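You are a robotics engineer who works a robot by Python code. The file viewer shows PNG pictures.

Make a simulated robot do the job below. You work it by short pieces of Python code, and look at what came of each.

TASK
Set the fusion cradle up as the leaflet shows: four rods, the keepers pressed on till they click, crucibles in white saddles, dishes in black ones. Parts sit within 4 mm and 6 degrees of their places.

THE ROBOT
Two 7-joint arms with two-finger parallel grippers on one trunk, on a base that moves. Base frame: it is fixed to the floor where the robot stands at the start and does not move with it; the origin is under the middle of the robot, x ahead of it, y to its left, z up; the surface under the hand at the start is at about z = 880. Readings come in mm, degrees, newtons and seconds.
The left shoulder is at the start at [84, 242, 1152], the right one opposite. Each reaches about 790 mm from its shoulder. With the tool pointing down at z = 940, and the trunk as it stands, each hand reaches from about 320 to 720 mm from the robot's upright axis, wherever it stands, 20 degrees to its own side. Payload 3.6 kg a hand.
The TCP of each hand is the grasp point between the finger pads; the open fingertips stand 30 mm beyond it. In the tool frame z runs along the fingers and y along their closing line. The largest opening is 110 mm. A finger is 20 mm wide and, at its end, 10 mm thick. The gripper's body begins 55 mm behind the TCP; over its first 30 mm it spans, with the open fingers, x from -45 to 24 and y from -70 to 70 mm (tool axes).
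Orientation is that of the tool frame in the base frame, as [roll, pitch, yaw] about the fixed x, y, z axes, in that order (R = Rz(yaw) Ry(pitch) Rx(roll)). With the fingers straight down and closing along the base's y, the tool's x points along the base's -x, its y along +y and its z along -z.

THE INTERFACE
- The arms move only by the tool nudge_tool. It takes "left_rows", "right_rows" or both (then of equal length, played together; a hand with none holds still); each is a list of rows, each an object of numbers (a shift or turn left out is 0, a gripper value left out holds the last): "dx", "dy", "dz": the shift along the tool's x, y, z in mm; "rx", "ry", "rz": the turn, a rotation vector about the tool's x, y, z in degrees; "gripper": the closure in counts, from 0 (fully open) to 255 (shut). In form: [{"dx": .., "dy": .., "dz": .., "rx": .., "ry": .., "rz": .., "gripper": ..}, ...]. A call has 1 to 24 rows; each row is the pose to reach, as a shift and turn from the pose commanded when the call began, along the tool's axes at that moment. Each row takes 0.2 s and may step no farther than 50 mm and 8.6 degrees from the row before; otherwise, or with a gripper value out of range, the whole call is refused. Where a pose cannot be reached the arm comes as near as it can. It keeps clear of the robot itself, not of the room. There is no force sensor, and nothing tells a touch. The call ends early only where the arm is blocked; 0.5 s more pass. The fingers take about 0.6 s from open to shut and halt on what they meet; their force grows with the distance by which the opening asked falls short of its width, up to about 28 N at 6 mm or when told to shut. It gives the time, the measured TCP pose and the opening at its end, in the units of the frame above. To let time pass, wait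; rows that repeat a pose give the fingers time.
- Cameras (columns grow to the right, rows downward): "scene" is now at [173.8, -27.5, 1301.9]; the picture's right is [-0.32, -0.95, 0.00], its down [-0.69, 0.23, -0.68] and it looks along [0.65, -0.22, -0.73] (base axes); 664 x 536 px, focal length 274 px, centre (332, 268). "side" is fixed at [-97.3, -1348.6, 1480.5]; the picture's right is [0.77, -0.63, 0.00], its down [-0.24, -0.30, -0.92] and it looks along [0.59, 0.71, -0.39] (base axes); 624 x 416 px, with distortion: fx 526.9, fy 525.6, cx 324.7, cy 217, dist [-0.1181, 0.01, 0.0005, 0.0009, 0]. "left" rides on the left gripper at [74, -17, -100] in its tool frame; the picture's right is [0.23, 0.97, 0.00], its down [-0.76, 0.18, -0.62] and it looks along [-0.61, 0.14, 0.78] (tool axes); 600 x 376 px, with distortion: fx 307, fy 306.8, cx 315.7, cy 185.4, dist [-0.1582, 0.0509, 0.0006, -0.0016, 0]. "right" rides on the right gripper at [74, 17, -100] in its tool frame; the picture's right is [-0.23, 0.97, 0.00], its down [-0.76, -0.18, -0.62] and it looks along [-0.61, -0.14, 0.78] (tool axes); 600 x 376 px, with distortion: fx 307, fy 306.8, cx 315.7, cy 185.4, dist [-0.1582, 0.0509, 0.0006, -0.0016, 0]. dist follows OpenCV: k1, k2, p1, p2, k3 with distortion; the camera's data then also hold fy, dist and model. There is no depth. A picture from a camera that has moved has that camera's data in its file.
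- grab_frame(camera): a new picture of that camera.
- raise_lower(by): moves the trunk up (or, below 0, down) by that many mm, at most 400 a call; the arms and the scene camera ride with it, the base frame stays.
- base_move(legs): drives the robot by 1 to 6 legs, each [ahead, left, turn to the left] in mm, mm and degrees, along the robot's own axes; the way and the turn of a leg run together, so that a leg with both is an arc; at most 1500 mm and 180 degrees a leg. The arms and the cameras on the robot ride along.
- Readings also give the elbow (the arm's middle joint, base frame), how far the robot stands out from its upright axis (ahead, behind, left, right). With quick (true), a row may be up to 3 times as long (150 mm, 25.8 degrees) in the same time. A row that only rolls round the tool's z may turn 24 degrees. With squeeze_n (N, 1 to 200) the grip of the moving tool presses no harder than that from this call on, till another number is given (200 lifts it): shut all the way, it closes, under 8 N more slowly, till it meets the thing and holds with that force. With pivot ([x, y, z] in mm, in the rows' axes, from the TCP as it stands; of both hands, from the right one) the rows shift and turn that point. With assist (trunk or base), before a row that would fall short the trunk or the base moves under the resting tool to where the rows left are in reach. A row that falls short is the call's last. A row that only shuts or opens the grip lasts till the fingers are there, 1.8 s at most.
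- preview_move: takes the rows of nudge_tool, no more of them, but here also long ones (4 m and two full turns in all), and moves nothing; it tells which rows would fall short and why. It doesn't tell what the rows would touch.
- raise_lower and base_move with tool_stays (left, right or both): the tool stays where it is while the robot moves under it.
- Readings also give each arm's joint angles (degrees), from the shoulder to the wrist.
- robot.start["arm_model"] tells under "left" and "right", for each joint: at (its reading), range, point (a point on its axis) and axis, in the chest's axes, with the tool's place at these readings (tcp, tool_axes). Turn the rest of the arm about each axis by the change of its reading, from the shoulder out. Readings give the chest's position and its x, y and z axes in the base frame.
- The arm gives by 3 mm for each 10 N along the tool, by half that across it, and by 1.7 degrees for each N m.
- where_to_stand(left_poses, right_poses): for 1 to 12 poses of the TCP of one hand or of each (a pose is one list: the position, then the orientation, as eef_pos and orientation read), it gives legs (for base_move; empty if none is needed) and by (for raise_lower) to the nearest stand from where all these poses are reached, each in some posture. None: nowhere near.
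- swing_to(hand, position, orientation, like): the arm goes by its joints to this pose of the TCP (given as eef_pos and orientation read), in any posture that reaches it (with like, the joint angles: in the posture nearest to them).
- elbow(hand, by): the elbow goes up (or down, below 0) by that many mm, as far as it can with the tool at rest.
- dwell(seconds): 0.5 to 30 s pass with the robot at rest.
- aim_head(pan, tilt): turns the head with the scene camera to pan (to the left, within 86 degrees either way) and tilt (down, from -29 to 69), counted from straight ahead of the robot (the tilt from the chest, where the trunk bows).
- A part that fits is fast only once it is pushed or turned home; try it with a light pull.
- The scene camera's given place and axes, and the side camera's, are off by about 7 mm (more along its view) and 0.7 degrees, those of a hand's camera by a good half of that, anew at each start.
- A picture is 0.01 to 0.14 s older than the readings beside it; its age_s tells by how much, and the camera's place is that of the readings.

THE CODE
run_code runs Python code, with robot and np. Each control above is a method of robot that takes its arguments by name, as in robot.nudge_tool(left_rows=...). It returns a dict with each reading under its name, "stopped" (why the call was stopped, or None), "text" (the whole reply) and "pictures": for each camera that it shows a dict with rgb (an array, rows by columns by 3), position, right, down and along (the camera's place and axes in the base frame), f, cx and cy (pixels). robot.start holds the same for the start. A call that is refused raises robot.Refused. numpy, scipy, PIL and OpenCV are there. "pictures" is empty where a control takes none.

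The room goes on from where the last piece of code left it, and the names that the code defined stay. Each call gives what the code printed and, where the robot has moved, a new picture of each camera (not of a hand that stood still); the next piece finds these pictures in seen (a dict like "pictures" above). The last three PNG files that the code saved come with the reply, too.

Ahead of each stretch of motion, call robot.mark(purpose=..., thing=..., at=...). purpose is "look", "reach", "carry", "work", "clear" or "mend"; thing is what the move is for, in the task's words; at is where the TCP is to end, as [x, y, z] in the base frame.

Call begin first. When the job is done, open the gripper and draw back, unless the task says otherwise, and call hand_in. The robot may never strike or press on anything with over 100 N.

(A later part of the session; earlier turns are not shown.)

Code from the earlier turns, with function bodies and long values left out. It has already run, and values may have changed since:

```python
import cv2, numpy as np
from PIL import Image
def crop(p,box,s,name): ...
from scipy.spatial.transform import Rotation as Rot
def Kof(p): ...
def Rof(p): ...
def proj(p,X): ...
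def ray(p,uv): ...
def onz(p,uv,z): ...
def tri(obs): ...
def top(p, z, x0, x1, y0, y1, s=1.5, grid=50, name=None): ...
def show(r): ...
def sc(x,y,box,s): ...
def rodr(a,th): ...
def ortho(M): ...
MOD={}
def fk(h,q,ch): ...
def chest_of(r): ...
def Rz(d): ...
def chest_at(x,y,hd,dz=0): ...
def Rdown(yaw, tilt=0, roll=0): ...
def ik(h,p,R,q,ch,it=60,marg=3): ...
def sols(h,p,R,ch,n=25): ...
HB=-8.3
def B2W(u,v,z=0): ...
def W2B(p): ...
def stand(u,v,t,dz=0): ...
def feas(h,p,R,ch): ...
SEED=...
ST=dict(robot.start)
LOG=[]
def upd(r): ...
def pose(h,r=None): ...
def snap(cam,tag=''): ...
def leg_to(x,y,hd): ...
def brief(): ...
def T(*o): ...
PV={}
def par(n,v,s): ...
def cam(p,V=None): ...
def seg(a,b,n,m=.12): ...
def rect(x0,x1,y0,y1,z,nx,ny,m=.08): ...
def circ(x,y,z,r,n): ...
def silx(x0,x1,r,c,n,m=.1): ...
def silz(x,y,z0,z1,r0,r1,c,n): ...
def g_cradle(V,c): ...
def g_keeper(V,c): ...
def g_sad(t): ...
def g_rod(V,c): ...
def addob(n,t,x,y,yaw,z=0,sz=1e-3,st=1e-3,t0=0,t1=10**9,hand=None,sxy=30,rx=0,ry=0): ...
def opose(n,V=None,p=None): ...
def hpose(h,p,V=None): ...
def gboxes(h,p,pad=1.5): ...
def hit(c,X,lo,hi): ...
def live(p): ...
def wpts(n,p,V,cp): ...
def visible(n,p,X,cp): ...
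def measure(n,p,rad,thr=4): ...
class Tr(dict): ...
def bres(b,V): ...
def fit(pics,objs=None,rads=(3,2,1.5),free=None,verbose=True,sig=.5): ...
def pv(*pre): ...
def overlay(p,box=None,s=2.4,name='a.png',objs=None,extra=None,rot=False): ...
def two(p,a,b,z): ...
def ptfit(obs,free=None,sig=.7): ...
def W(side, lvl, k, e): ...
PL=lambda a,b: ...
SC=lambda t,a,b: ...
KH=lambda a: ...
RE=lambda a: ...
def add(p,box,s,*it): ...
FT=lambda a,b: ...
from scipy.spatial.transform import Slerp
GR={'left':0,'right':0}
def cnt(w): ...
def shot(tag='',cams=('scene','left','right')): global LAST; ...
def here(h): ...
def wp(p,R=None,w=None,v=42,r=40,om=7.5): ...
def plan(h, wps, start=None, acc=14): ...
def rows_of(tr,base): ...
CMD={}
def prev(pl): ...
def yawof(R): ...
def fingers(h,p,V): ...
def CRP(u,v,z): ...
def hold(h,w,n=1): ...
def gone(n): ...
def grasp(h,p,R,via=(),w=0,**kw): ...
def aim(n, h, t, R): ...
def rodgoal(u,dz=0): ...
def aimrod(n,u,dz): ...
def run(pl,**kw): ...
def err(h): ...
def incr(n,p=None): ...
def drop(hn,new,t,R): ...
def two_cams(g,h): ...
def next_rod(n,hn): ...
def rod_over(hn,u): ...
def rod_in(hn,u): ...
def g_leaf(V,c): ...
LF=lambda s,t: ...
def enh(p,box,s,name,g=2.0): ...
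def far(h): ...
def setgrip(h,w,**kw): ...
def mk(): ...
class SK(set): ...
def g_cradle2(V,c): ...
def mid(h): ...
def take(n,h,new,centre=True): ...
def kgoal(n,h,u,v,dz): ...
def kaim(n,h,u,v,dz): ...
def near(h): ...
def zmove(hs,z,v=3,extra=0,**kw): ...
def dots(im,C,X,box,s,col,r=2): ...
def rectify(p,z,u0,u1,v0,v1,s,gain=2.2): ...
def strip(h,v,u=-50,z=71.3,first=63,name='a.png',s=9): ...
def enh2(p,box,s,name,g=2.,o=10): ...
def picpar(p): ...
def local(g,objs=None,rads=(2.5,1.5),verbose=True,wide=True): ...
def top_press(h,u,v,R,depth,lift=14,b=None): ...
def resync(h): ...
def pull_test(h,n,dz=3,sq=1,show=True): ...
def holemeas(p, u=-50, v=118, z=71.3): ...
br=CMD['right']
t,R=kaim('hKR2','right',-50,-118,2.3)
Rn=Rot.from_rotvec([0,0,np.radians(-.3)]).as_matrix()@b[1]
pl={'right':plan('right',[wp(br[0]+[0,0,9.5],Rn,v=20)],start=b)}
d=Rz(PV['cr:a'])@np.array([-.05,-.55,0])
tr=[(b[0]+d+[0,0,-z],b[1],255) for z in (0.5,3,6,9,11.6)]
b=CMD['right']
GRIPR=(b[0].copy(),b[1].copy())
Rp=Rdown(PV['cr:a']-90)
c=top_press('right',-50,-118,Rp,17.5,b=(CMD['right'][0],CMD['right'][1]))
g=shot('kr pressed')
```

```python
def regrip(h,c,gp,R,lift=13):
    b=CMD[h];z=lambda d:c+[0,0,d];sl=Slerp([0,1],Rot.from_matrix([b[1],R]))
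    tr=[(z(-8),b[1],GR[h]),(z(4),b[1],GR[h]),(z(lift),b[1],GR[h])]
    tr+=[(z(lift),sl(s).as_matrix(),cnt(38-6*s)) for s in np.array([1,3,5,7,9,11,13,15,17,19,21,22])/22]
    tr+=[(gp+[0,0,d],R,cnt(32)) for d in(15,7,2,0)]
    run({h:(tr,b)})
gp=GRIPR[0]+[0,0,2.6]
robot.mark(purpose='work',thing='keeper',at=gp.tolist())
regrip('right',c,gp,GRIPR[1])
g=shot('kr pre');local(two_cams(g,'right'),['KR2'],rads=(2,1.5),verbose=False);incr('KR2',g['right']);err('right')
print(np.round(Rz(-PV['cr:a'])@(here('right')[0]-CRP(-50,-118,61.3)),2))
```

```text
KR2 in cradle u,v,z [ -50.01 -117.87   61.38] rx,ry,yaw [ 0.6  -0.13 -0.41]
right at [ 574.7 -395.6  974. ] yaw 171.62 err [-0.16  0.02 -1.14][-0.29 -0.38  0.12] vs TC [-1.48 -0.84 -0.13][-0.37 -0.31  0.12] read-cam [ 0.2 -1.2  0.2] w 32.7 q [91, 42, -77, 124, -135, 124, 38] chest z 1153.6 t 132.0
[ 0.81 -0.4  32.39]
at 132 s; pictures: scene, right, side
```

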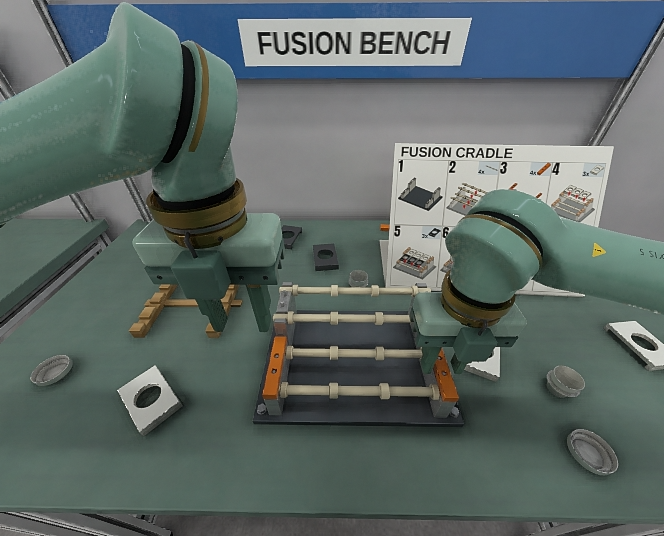

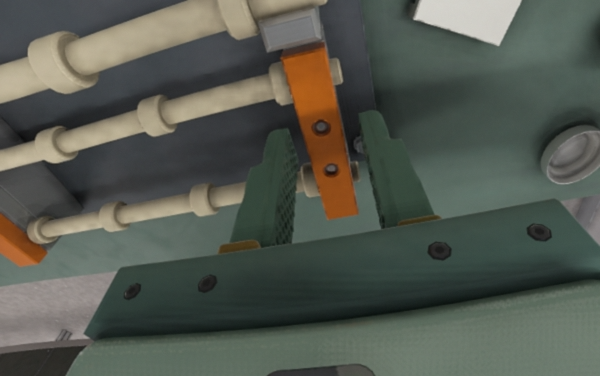

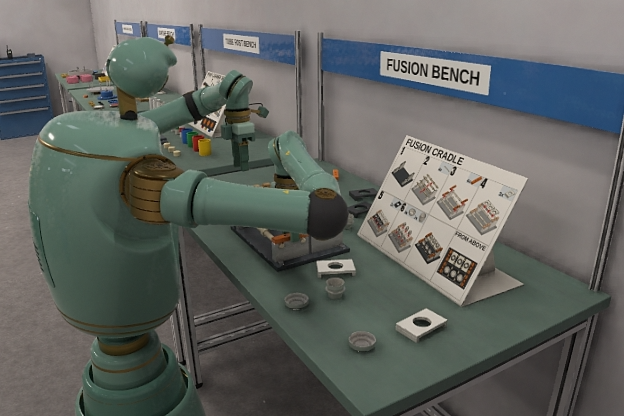

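```python
b=CMD['right'];p=b[0]+Rz(PV['cr:a'])@np.array([0,.35,1.2])
run({'right':([(p,b[1],GR['right']),(p,b[1],255)],b)},squeeze_n=1)
first=len(LOG)
g=shot('grip');local(two_cams(g,'right'),['KR2'],rads=(2,1.5),verbose=False);incr('KR2',g['right']);err('right')
for d in (1,1):
    b=CMD['right'];run({'right':([(b[0]+[0,0,d],b[1],255)],b)})
    g=shot('pull');local(two_cams(g,'right'),['KR2'],rads=(2,1.5),verbose=False);l,e=incr('KR2',g['right']);err('right');print(holemeas(g['right'],-50,-118,71.8))
    if l[2]>62.2: break
strip('right',-118,first=first)
```

```text
KR2 in cradle u,v,z [ -50.58 -118.3    61.24] rx,ry,yaw [-0.11 -0.12 -0.31]
right at [ 574.6 -395.2  975.4] yaw 171.63 err [-0.33  0.06 -0.93][-0.27 -0.31  0.13] vs TC [-1.65 -0.8   0.08][-0.35 -0.24  0.13] read-cam [ 0.9 -0.4  0.3] w 17.9 q [92, 42, -77, 124, -135, 124, 38] chest z 1153.6 t 133.7
KR2 in cradle u,v,z [ -50.05 -118.31   61.33] rx,ry,yaw [-0.14  0.14 -0.42]
right at [ 575.3 -395.3  975.7] yaw 171.63 err [ 0.34 -0.03 -1.63][-0.29 -0.22  0.13] vs TC [-0.98 -0.89 -0.62][-0.37 -0.15  0.13] read-cam [ 1.8 -1.6  0.7] w 17.9 q [92, 42, -77, 124, -135, 124, 38] chest z 1153.6 t 134.3
[[0.23, -0.29, 3.81], [-0.43, 0.21, 3.89]]
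KR2 in cradle u,v,z [ -50.33 -118.13   62.98] rx,ry,yaw [-0.47 -0.46 -0.05]
right at [ 574.8 -395.1  977.4] yaw 171.63 err [-0.16  0.12 -0.97][-0.32 -0.29  0.13] vs TC [-1.48 -0.73  0.04][-0.4  -0.22  0.13] read-cam [0.9 0.4 0.6] w 17.9 q [92, 42, -77, 124, -134, 124, 38] chest z 1153.6 t 134.8
[[-1.3, -0.02, 3.84], [-2.08, 0.48, 3.94]]
at 135 s; pictures: scene, right, side, a.png
```

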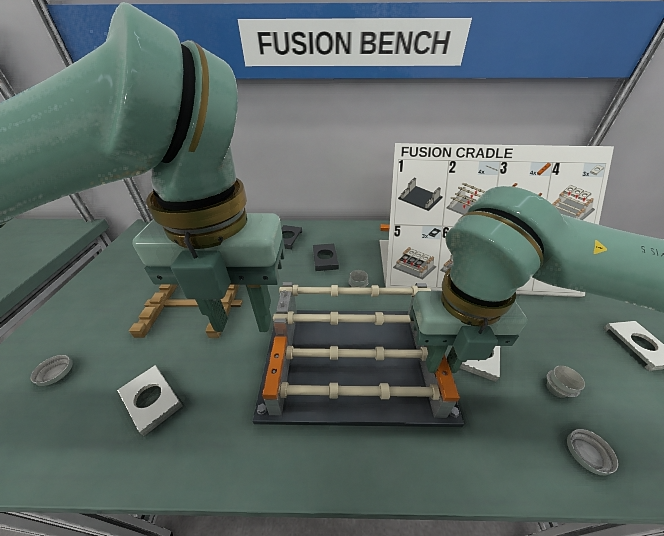

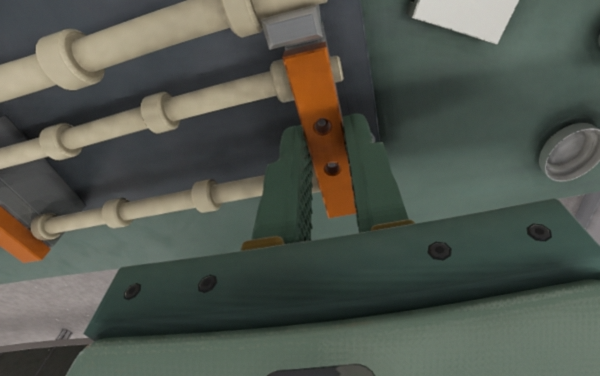

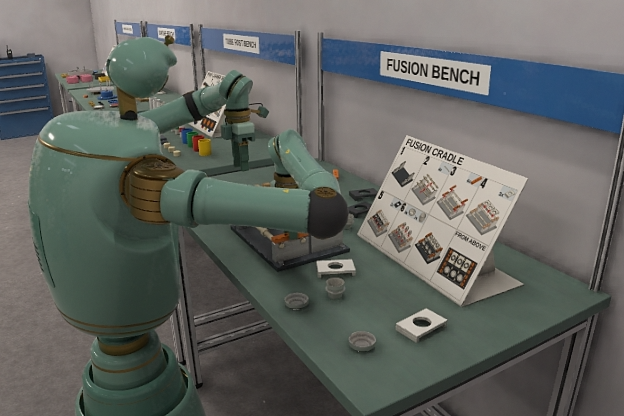

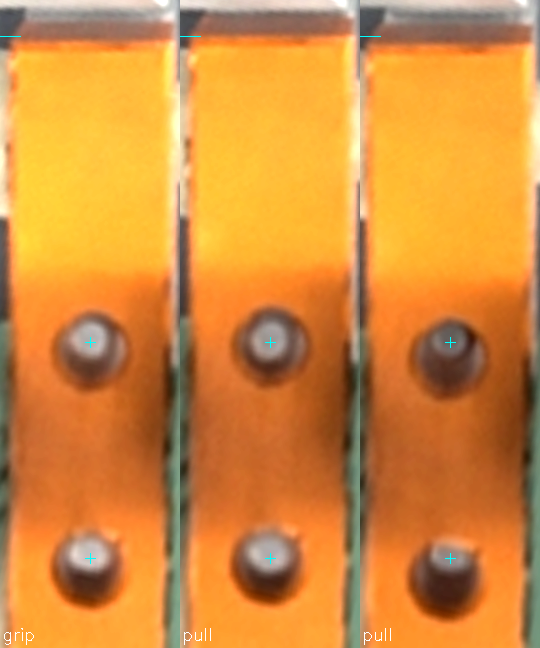

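```python
robot.mark(purpose='mend',thing='keeper',at=CMD['right'][0].tolist())
b=CMD['right'];run({'right':([(b[0],b[1],cnt(28))],b)},squeeze_n=200)
g=shot('let go');local(two_cams(g,'right'),['KR2'],rads=(2,1.5),verbose=False);l,e=incr('KR2',g['right']);err('right');print(holemeas(g['right'],-50,-118,71.8))
strip('right',-118,first=first-3)
```

```text
KR2 in cradle u,v,z [ -50.5  -118.31   62.22] rx,ry,yaw [ 0.12  0.05 -0.47]
right at [ 574.4 -395.2  976.7] yaw 171.60 err [-0.57  0.02 -1.67][-0.24 -0.27  0.11] vs TC [-1.88 -0.84 -0.66][-0.32 -0.2   0.11] read-cam [ 0.5  0.7 -1. ] w 27.6 q [92, 42, -77, 124, -134, 124, 38] chest z 1153.6 t 135.4
[[-0.92, -0.16, 3.7], [-1.47, 0.23, 3.88]]
at 135 s; pictures: scene, right, side, a.png
```

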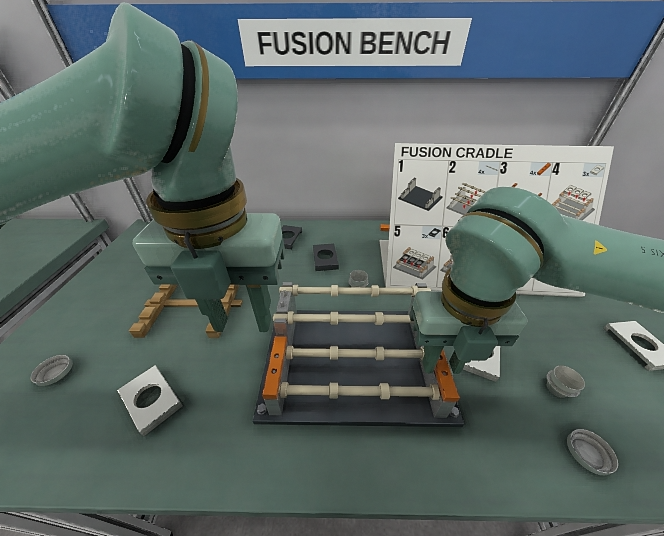

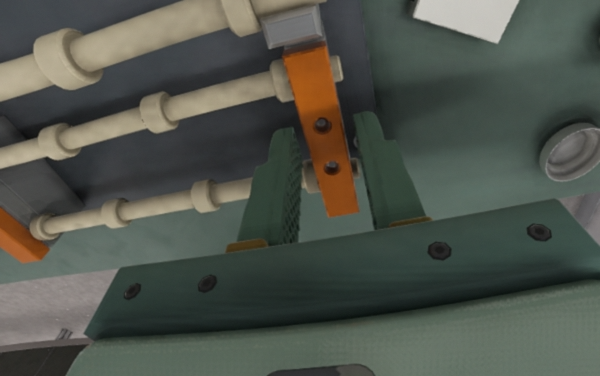

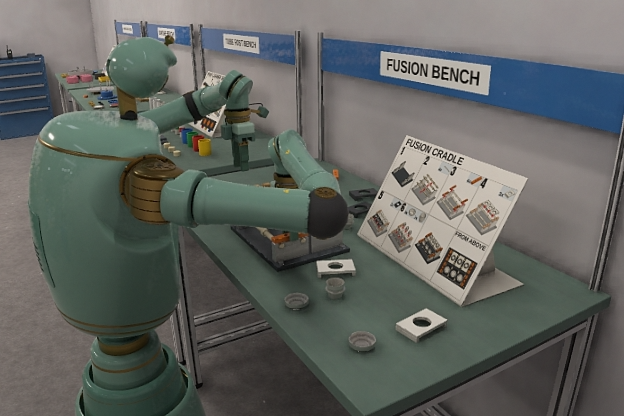

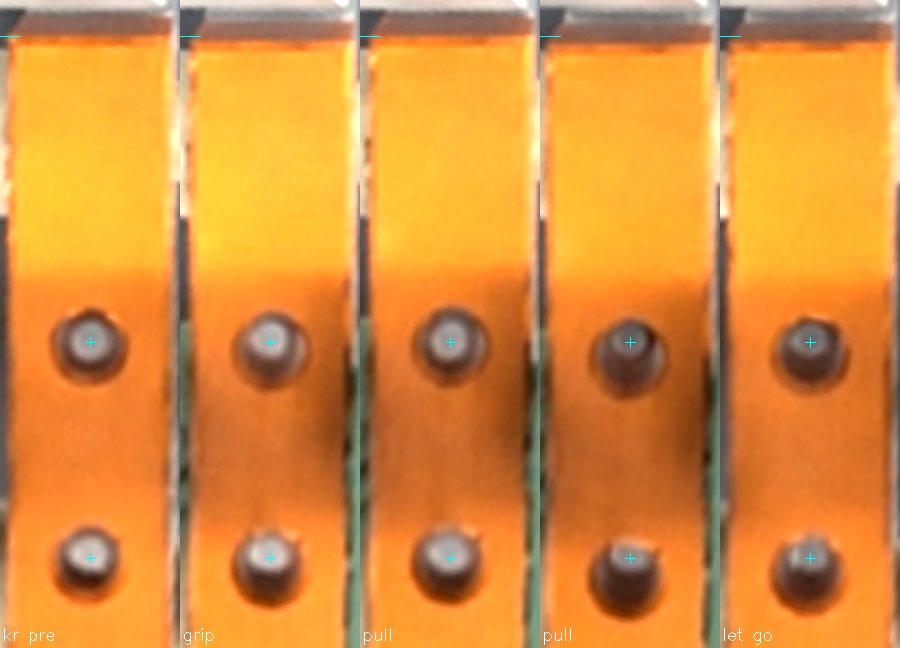

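```python
b=CMD['right'];gp=b[0].copy();R=b[1]
run({'right':([(gp,R,255)],b)},squeeze_n=200)
g=shot('firm');local(two_cams(g,'right'),['KR2'],rads=(2,1.5),verbose=False);incr('KR2',g['right']);err('right')
take('KR2','right','hKR3')
run({'right':([(gp+[0,0,d],R,255) for d in(3,10,19,24,25,22,15,11.5)],CMD['right'])});gone('KR2')
g=shot('kr above');local(two_cams(g,'right'),['hKR3'],rads=(2,1.5),verbose=False);incr('hKR3',g['right']);err('right');print(holemeas(g['right'],-50,-118,84))
```

```text
KR2 in cradle u,v,z [ -49.77 -118.45   62.88] rx,ry,yaw [ 0.13  0.03 -0.39]
right at [ 575.1 -395.4  977. ] yaw 171.64 err [ 0.1  -0.1  -1.36][-0.26 -0.13  0.14] vs TC [-1.22 -0.95 -0.35][-0.34 -0.06  0.14] read-cam [ 1. -0.  0.] w 17.1 q [92, 42, -77, 124, -134, 124, 38] chest z 1153.6 t 136.0
hKR3 in cradle u,v,z [ -50.23 -117.76   75.1 ] rx,ry,yaw [ 0.15  0.06 -0.02]
right at [ 574.6 -394.8  989.4] yaw 171.60 err [-0.32  0.47 -0.45][-0.28 -0.2   0.1 ] vs TC [-1.62 -0.37  0.56][-0.36 -0.13  0.1 ] read-cam [ 0.3 -0.5 -0.4] w 17.1 q [94, 42, -76, 124, -133, 125, 38] chest z 1153.6 t 137.9
[[-1.14, 0.16, 3.94], [-1.78, 0.71, 3.91]]
at 138 s; pictures: scene, right, side
```

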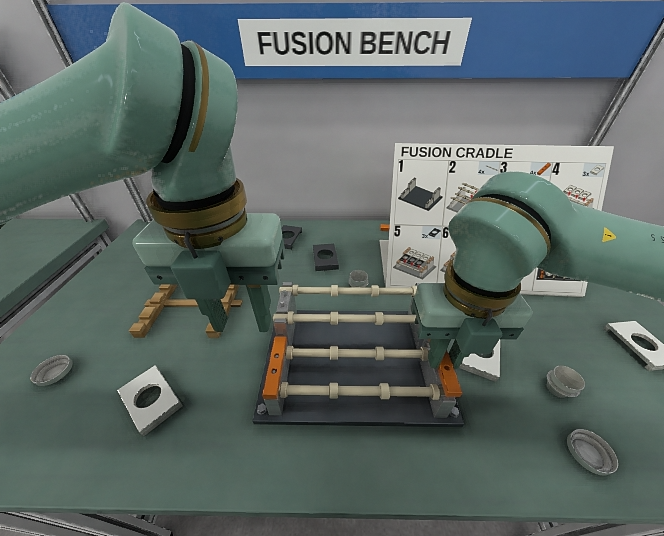

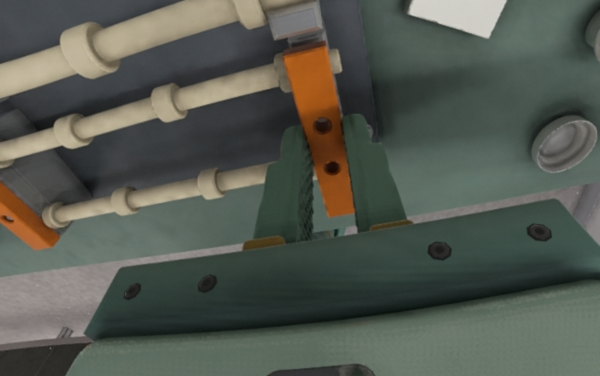

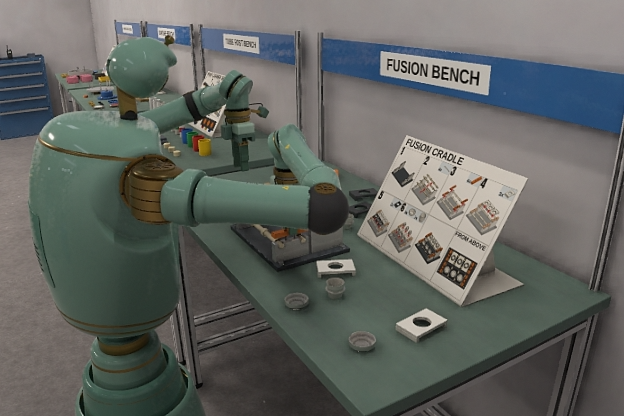

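```python
robot.mark(purpose='work',thing='keeper',at=(gp+[0,0,-1.5]).tolist())
first=len(LOG)
run({'right':([(gp+[0,0,d],R,255) for d in(8,4,1,-2,-5,-8,-11)],CMD['right'])})
g=shot('press');local(two_cams(g,'right'),['hKR3'],rads=(2,1.5),verbose=False);incr('hKR3',g['right']);err('right');print(holemeas(g['right'],-50,-118,71.8));print(pv('hKR3'))
strip('right',-118,first=first-21)
```

```text
hKR3 in cradle u,v,z [ -49.96 -117.95   61.37] rx,ry,yaw [ 0.01 -0.05  0.05]
right at [ 574.7 -395.   975.4] yaw 171.58 err [-0.23  0.26  8.09][-0.31 -0.41  0.09] vs TC [-1.56 -0.61  9.1 ][-0.39 -0.34  0.09] read-cam [ 0.9 -0.4 -0.4] w 17.1 q [90, 42, -76, 124, -136, 125, 37] chest z 1154.6 t 139.7
[[0.15, 0.01, 3.66], [-0.43, 0.3, 3.99]]
hKR3 :x=0.78~0.17 :y=-0.02~0.14 :z=-33.74~0.28 :a=179.78~0.18 :rx=0.26~0.78 :ry=0.14~0.34
None
at 140 s; pictures: scene, right, side, a.png
```

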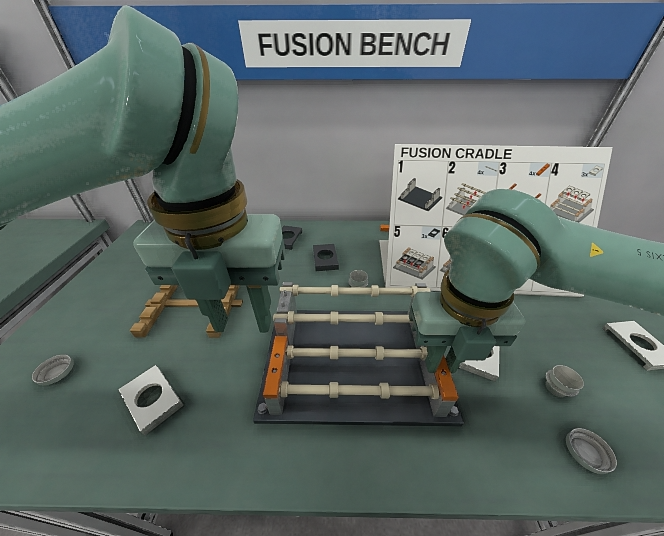

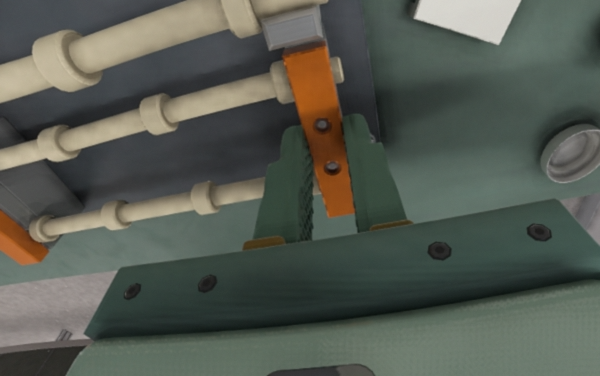

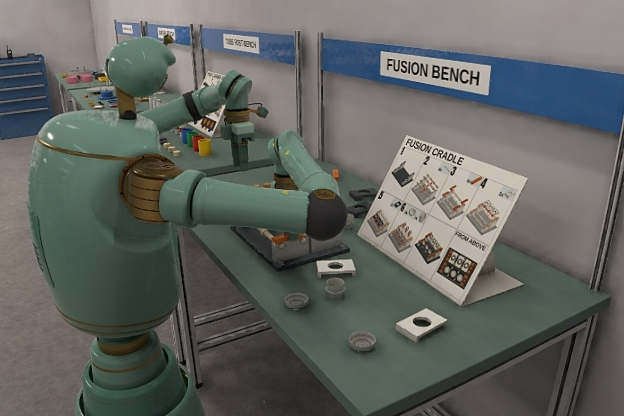

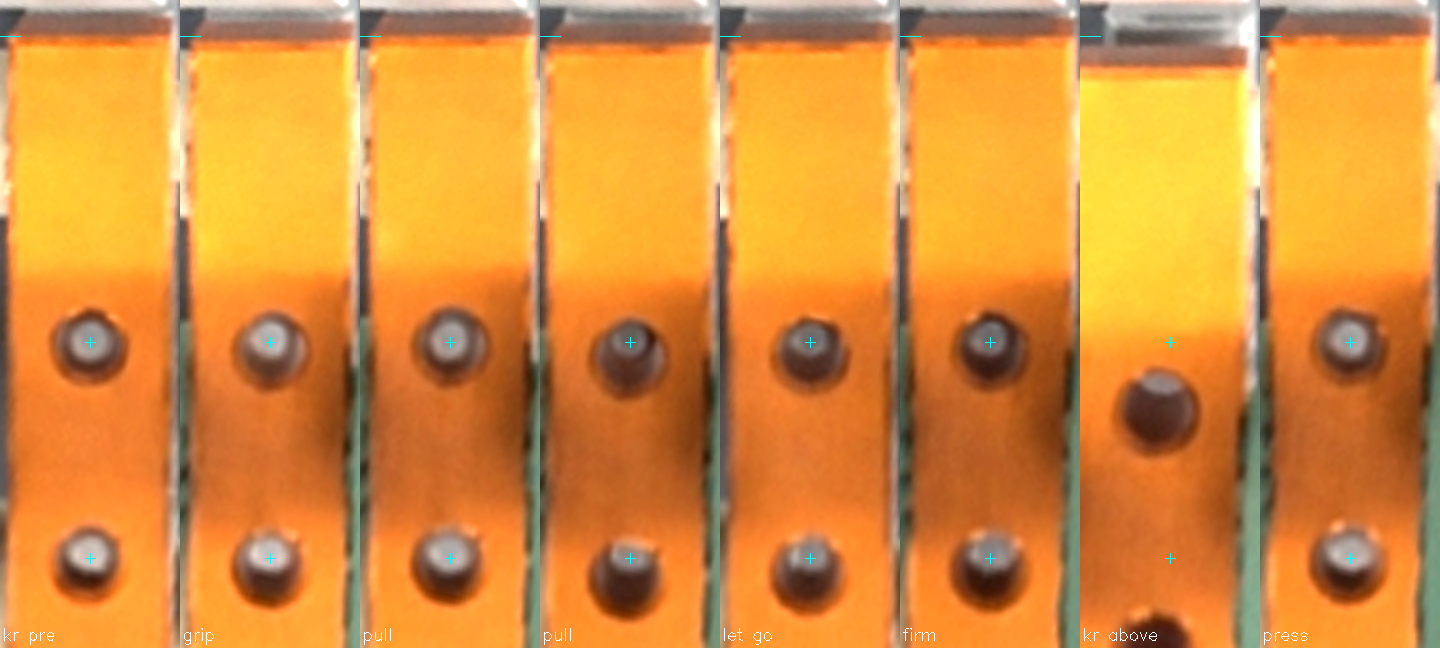

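```python
robot.mark(purpose='clear',thing='keeper',at=(gp+[0,0,100]).tolist())
run({'right':([(gp+[0,0,-7],R,255),(gp+[0,0,-4.5],R,255),(gp+[0,0,-4.5],R,cnt(34))],CMD['right'])})
drop('hKR3','KR3',CRP(-50,-118,61.8),Rz(PV['cr:a']))
g=shot('released');local(two_cams(g,'right'),['KR3'],rads=(2,1.5),verbose=False);incr('KR3',g['right']);err('right');print(holemeas(g['right'],-50,-118,71.8))
strip('right',-118,first=first-12)
```

```text
KR3 in cradle u,v,z [ -49.99 -118.01   61.27] rx,ry,yaw [-0.18  0.03 -0.02]
right at [ 575.6 -395.3  972.8] yaw 171.56 err [ 0.66 -0.06 -1.05][-0.22 -0.33  0.07] vs TC [-0.66 -0.92 -0.04][-0.31 -0.26  0.07] read-cam [ 1.1 -0.7 -0.2] w 33.9 q [90, 42, -76, 124, -136, 125, 37] chest z 1154.7 t 140.8
[[-0.02, -0.02, 3.89], [-0.05, -0.15, 3.71]]
at 141 s; pictures: scene, right, side, a.png
```

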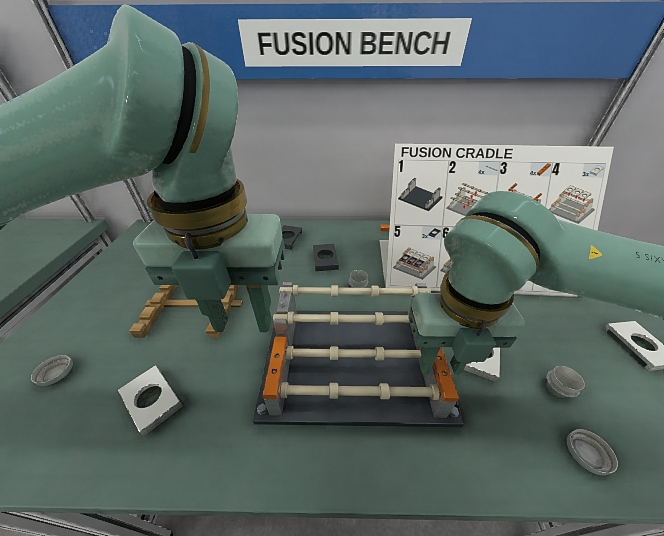

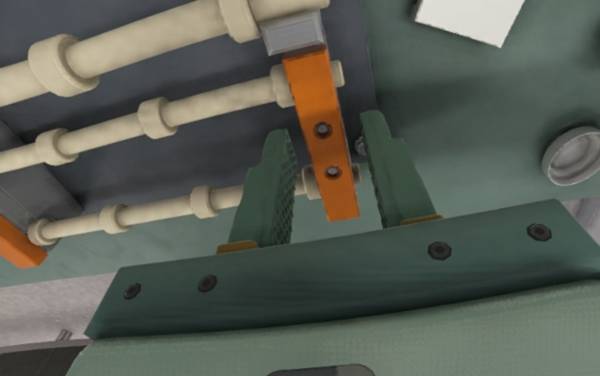

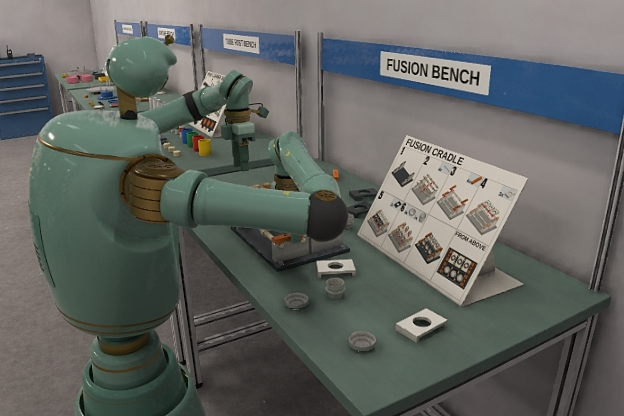

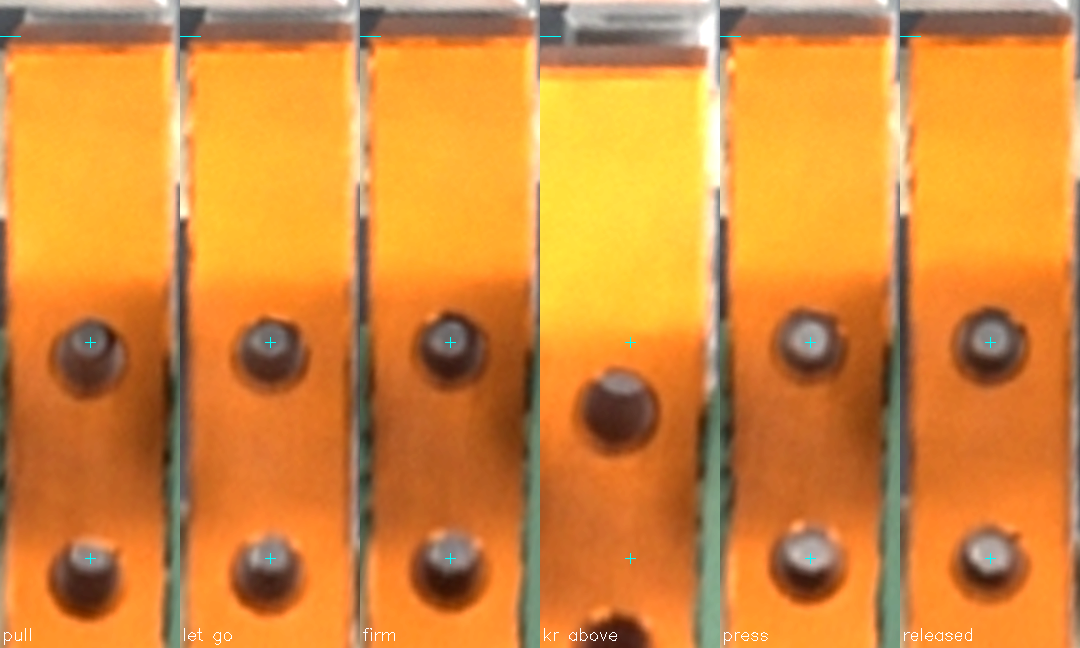

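```python
b=CMD['right']
run({'right':plan('right',[wp(b[0]+[0,0,35],v=25),wp(b[0]+[-15,-20,112],w=50)],start=b)})
g=shot('clear')
print(SEED)
k=opose('K2')[0];print(W2B(k),k)
for (u,v,t) in[(-390,248,-50),(-395,240,-50),(-390,220,-55),(-390,260,-45),(-390,220,-50)]:
    ch=stand(u,v,t);out=[]
    for p,yw in[(k+[0,0,33],50.5-180),(k+[0,0,140],50.5-180),(CRP(50,-118,130),171.3),(CRP(50,-118,190),171.3),(CRP(50,118,130),171.3)]:
        q=feas('left',p,Rdown(yw),ch);out.append(None if q is None else q.round().astype(int).tolist())
    print((u,v,t),out)
print(MOD['left']['rng'].T)
```

```text
{'left': [[100, 40, -90, 90, 130, -110, 60], [100, 40, -90, 90, 130, -110, -60], [100, 40, -90, 90, 130, -110, 150], [120, 20, -100, 50, 130, -90, 40], [100, 70, -90, 125, 120, -110, 0]], 'right': [[100, 40, -90, 90, -130, 110, -60], [100, 40, -90, 90, -130, 110, 60], [100, 40, -90, 90, -130, 110, -150], [120, 20, -100, 50, -130, 90, -40], [100, 70, -90, 125, -120, 110, 0]]}
[411.85991397 396.70380721 880.32779048] [1104.81266089   48.09411533  880.32779048]
(-390, 248, -50) [[84, 79, -79, 49, 123, -101, -70], [100, 78, -74, 48, 124, -126, -58], [94, 20, -71, 78, 130, -133, -25], [101, 18, -71, 75, 140, -140, -20], [93, 63, -72, 130, 140, -126, -18]]
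(-395, 240, -50) [[84, 78, -79, 45, 123, -101, -73], [100, 77, -74, 44, 123, -126, -61], [94, 21, -71, 80, 130, -133, -25], [101, 20, -71, 77, 141, -140, -20], [93, 65, -71, 131, 140, -126, -20]]
(-390, 220, -55) [[89, 89, -91, 49, 127, -97, -78], [105, 88, -80, 48, 125, -126, -63], [94, 34, -72, 93, 133, -132, -19], [102, 32, -73, 90, 145, -139, -15], [94, 78, -72, 139, 141, -123, -22]]
(-390, 260, -45) [[84, 68, -73, 45, 118, -105, -67], [98, 68, -70, 44, 122, -128, -56], [94, 8, -70, 66, 126, -133, -31], [101, 7, -69, 62, 135, -141, -27], [93, 52, -72, 124, 140, -129, -18]]
(-390, 220, -50) [[85, 81, -82, 46, 124, -100, -75], [101, 80, -75, 46, 124, -126, -62], [94, 25, -72, 86, 132, -133, -22], [102, 24, -72, 83, 143, -140, -17], [93, 69, -71, 135, 141, -125, -20]]
[[ -66.  -23. -147.    2. -164. -164. -172.]
 [ 170.  147.  147.  144.  164.  164.  172.]]
at 143 s; pictures: scene, right, side
```

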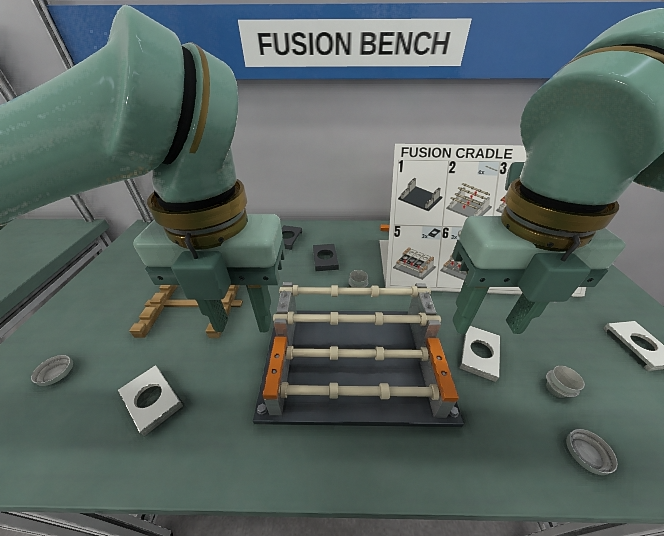

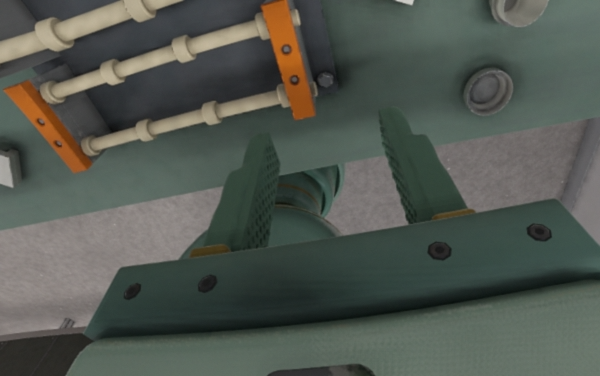

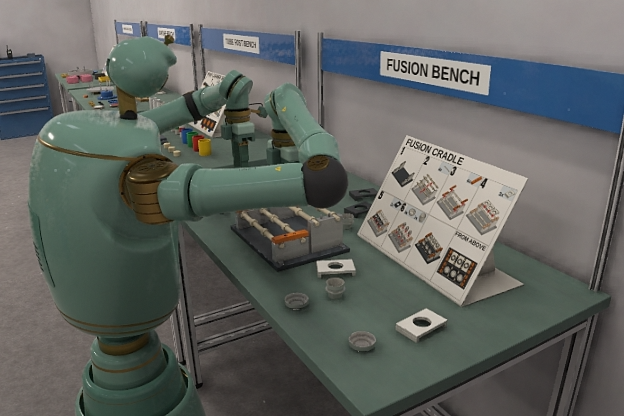

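```python
def toNow(st,p,R):
    x0,y0,h0=ST['robot x, y, heading'];o=B2W(st[0],st[1]);Q=Rz(h0-(HB+st[2]))
    return Q@(np.array(p,float)-[o[0],o[1],0])+[x0,y0,0],Q@R
def emu(h,st,poses):
    b=here(h);tr=[(*toNow(st,p,R),GR[h]) for p,R in poses]
    r=robot.preview_move(**{h+'_rows':rows_of(tr,b)});return r
k2=opose('K2')[0];k3=opose('K3')[0];print(W2B(k3))
def path2(t2): 
    Rk=Rdown(50.5-180,-t2);Rp=Rdown(171.3,-t2)
    return [(B2W(200,250,1050),Rdown(-150,-t2)),(k2+[0,0,120],Rk),(k2+[0,0,33],Rk),(k2+[0,0,100],Rk),(CRP(100,100,200),Rdown(-160,-t2)),(CRP(50,-118,170),Rp),(CRP(50,-118,125),Rp),(CRP(50,-118,190),Rp)]
def path3(t3):
    Rk=Rdown(-100,t3,0)
    return [(B2W(200,60,1060),Rdown(-140,t3/2)),(B2W(400,0,990),Rk),(k3+[0,0,80],Rk),(k3+[0,0,32],Rk)]
for st in[(-390,100,-60),(-390,130,-60),(-390,70,-60),(-390,120,-68)]:
    ch=stand(*st);sh=fk('left',SEED['left'][0],ch)[2][1];print(st,'shoulder',W2B(sh).round())
    for t2,t3 in[(0,40),(15,48)]:
        P=path2(t2)+path3(t3)
        print(t2,t3,[None if (q:=feas('left',p,R,ch)) is None else int(q[3]) for p,R in P],emu('left',st,P)['text'][:330])
```

```text
[ 422.04076293 -145.39608008  880.32779048]
(-390, 100, -60) shoulder [-142.  147. 1152.]
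0 40 [116, None, None, None, 136, 122, 124, 121, 108, 61, 30, 22] left hand would fall short: row 1, 2 (row 1: joint 4, 5 at its end (1 is at the shoulder); short by 277.0 mm and 52.0 degrees; another posture of the arm reaches the last pose; with assist the robot looks for a place from which the rows are in reach)
15 48 [126, 50, 49, 50, None, 128, 130, 127, 107, 60, 33, 24] left hand would fall short: row 1, 2, 3, 4, 5, 6 (row 1: joint 4, 5 at its end (1 is at the shoulder); short by 330.0 mm and 61.0 degrees; another posture of the arm reaches the last pose; with assist the robot looks for a place from which the rows are in reach)
(-390, 130, -60) shoulder [-142.  177. 1152.]
0 40 [117, 27, 26, 28, 135, 116, 118, 115, 107, 60, 11, None] left hand would fall short: row 12 (row 12: the arm is stretched; short by 9.0 mm and 0.0 degrees; the last pose is in reach with the trunk moved by -150.0 mm; with assist the robot looks for a place from which the rows are in reach)
15 48 [127, 55, 54, 55, None, 122, 124, 121, 106, 60, 22, None] left hand would fall short: row 1, 2, 3, 4, 5 (row 1: joint 4, 5 at its end (1 is at the shoulder); short by 286.0 mm and 56.0 degrees; another posture of the arm reaches the last pose; with assist the robot looks for a place from which the rows are in reach)
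(-390, 70, -60) shoulder [-142.  117. 1152.]
0 40 [113, None, None, None, 137, 127, 129, 126, 109, 61, 37, 32] left hand would fall short: row 1, 2, 3, 4, 5 (row 1: joint 4, 5 at its end (1 is at the shoulder); short by 328.0 mm and 58.0 degrees; another posture of the arm reaches the last pose; with assist the robot looks for a place from which the rows are in reach)
15 48 [124, 42, 41, 43, None, 134, 136, 132, 107, 60, 39, 33] left hand would fall short: row 1, 2, 3, 4, 5, 6 (row 1: joint 4, 5 at its end (1 is at the shoulder); short by 366.0 mm and 65.0 degrees; another posture of the arm reaches the last pose; with assist the robot looks for a place from which the rows are in reach)
(-390, 120, -68) shoulder [-138.  132. 1152.]
0 40 [115, None, None, None, 138, 125, 127, 124, 110, 63, 37, 32] left hand would fall short: row 1, 2, 3, 4, 5, 6 (row 1: joint 4, 5 at its end (1 is at the shoulder); short by 384.0 mm and 72.0 degrees; another posture of the arm reaches the last pose; with assist the robot looks for a place from which the rows are in reach)
15 48 [126, 49, 47, 49, None, 131, 133, 130, 108, 62, 40, 33] left hand would fall short: row 1, 2, 3, 4, 5, 6 (row 1: joint 4, 5 at its end (1 is at the shoulder); short by 398.0 mm and 74.0 degrees; another posture of the arm reaches the last pose; with assist the robot looks for a place from which the rows are in reach)
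at 143 s; pictures: scene, side
```

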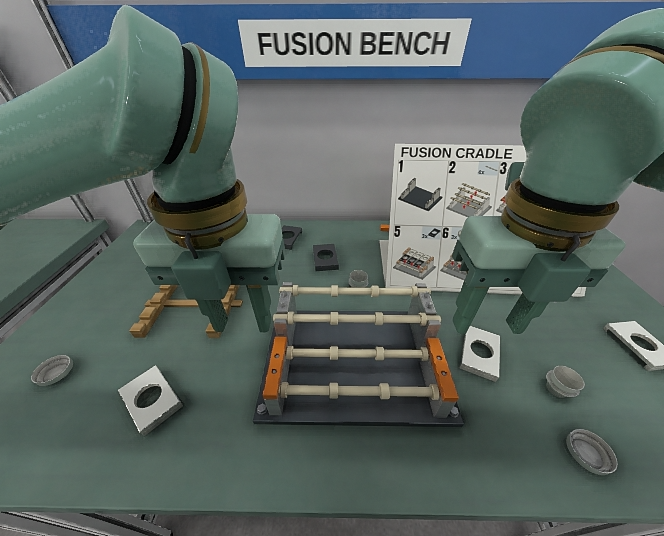

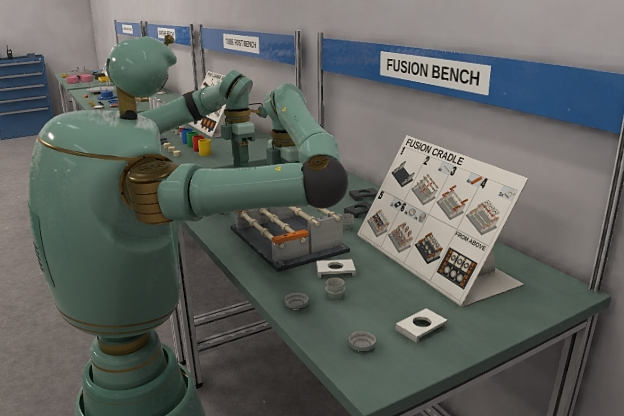

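```python
def path2(t2): 
    Rk=Rdown(50.5-180,-t2);Rp=Rdown(171.3,-t2)
    return [(B2W(60,-110,1080),Rdown(140,-t2/3)),(B2W(200,30,1060),Rdown(170,-t2/2)),(B2W(330,270,1030),Rdown(-145,-t2)),(k2+[0,0,100],Rk),(k2+[0,0,33],Rk),(k2+[0,0,100],Rk),(B2W(280,170,1040),Rdown(-150,-t2)),(B2W(180,-20,1060),Rdown(-175,-t2)),(CRP(50,-118,170),Rp),(CRP(50,-118,125),Rp),(CRP(50,-118,190),Rp)]
def path3(t3):
    Rk=Rdown(-100,t3,0)
    return [(B2W(180,-10,1070),Rdown(-160,t3/4)),(B2W(300,30,1030),Rdown(-125,t3*.7)),(B2W(400,-20,990),Rk),(k3+[0,0,70],Rk),(k3+[0,0,32],Rk)]
for st in[(-390,95,-60),(-390,85,-55)]:
    ch=stand(*st);sh=fk('left',SEED['left'][0],ch)[2][1];print(st,'shoulder',W2B(sh).round())
    for t2,t3 in[(6,40),(10,42)]:
        P=path2(t2)+path3(t3)
        print(t2,t3,[None if (q:=feas('left',p,R,ch)) is None else int(q[3]) for p,R in P],emu('left',st,P)['text'][:330])
print(ST.keys());print({k:v for k,v in ST.items() if 'out' in k})
```

```text
(-390, 95, -60) shoulder [-142.  142. 1152.]
6 40 [123, 117, 86, 31, 29, 31, 104, 118, 125, 128, 124, 110, 84, 60, 30, 24] every row is in reach
10 42 [123, 118, 90, 41, 39, 41, 107, 120, 127, 129, 126, 110, 83, 60, 31, 25] every row is in reach
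(-390, 85, -55) shoulder [-147.  154. 1152.]
6 40 [120, 115, 86, 31, 29, 31, 103, 115, 123, 125, 121, 108, 82, 57, 17, None] every row is in reach
10 42 [121, 116, 89, 40, 39, 40, 106, 118, 124, 126, 123, 107, 81, 58, 20, None] every row is in reach
dict_keys(['stopped', 'text', 'time', 'left_eef_pos', 'left_orientation', 'left_width', 'left_joint angles', 'left_elbow', 'right_eef_pos', 'right_orientation', 'right_width', 'right_joint angles', 'right_elbow', 'trunk travel left (down, up)', 'robot x, y, heading', 'stands out', 'chest position', 'chest axes', 'head pan, tilt', 'pictures', 'arm_model', 'taken', "left joints allow a turn about the tool's z of", "right joints allow a turn about the tool's z of", 'stopped in row 22 (left hand)'])
{'stands out': [495.0, 297.0, 447.0, 510.0], "left joints allow a turn about the tool's z of": [140.0, -280.0], "right joints allow a turn about the tool's z of": [160.0, -210.0]}
at 143 s; pictures: scene, side
```

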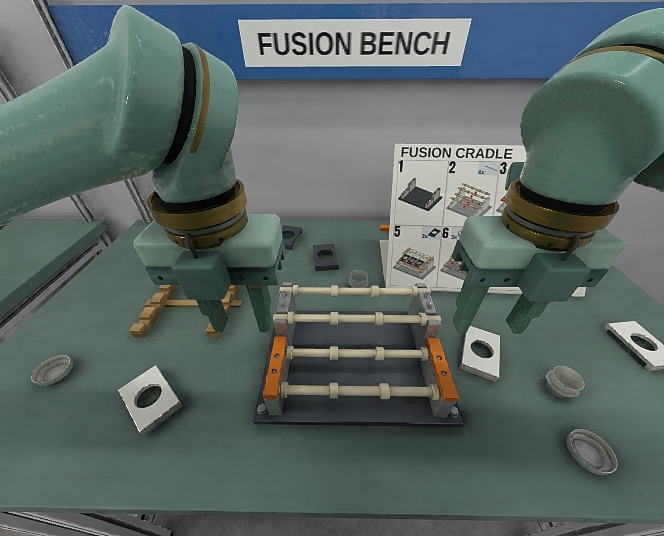

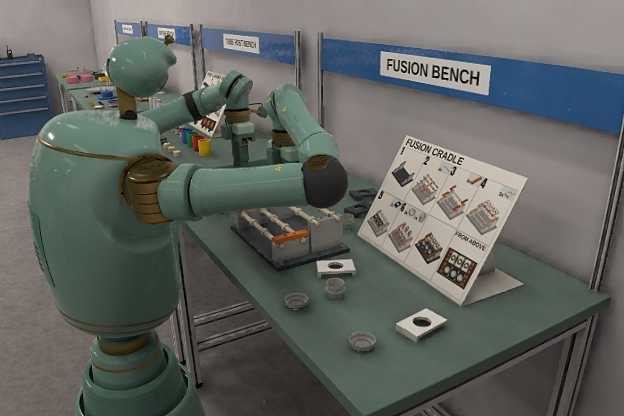

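```python
p=snap('side','girth');picpar(p) if False else None
x0,y0,h0=ST['robot x, y, heading'];a=np.linspace(0,2*np.pi,90)
C=cam(p) if False else None
im=np.array(Image.fromarray(p['rgb']).crop((0,80,312,416)).resize((312*3,336*3),Image.BICUBIC))
try: C=cam(p)
except Exception as e: picpar(p);C=cam(p)
for z,r,col in[(840,160,(255,255,0)),(880,160,(255,0,0)),(880,190,(0,0,255)),(980,190,(255,0,255))]:
    for u in proj(C,np.c_[x0+r*np.cos(a),y0+r*np.sin(a),a*0+z]): cv2.circle(im,(int(u[0]*3),int((u[1]-80)*3)),2,col,-1)
Image.fromarray(im).save('a.png')
```

```text
at 143 s; pictures: a.png
```

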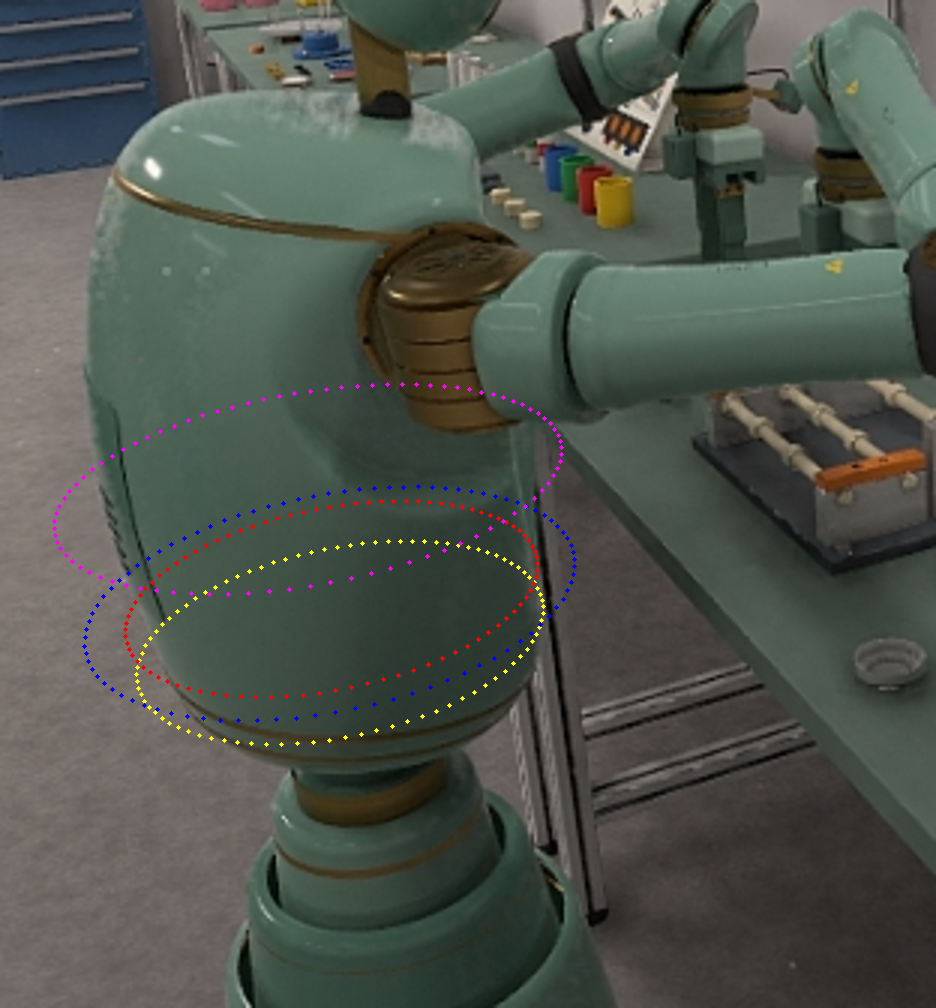

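```python
p0=[q for q in LOG if q['cam']=='side'][0];print(p0['id'],p0['tag'])
def boost(a,box,s):
    im=np.array(Image.fromarray(a).crop(box).resize(((box[2]-box[0])*s,(box[3]-box[1])*s),Image.BICUBIC)).astype(float);im=(np.clip(im/150,0,1)**.8*255).astype(np.uint8).copy()
    for x in range((box[0]+19)//20*20,box[2],20): cv2.putText(im,str(x),((x-box[0])*s-10,12),0,.4,(255,255,0),1);cv2.line(im,(int((x-box[0]+.5)*s),14),(int((x-box[0]+.5)*s),24),(255,255,0),1)
    for y in range((box[1]+19)//20*20,box[3],20): cv2.putText(im,str(y),(0,(y-box[1])*s+6),0,.4,(255,255,0),1);cv2.line(im,(26,int((y-box[1]+.5)*s)),(36,int((y-box[1]+.5)*s)),(255,255,0),1)
    return im
Image.fromarray(np.vstack([boost(robot.start['pictures']['side']['rgb'],(0,100,220,360),3),boost(p['rgb'],(0,100,220,360),3)])).save('a.png')
Image.fromarray(np.vstack([boost(robot.start['pictures']['side']['rgb'],(0,250,200,350),6),boost(p['rgb'],(0,270,200,370),6)])).save('b.png')
```

```text
3 start
at 143 s; pictures: a.png, b.png
```

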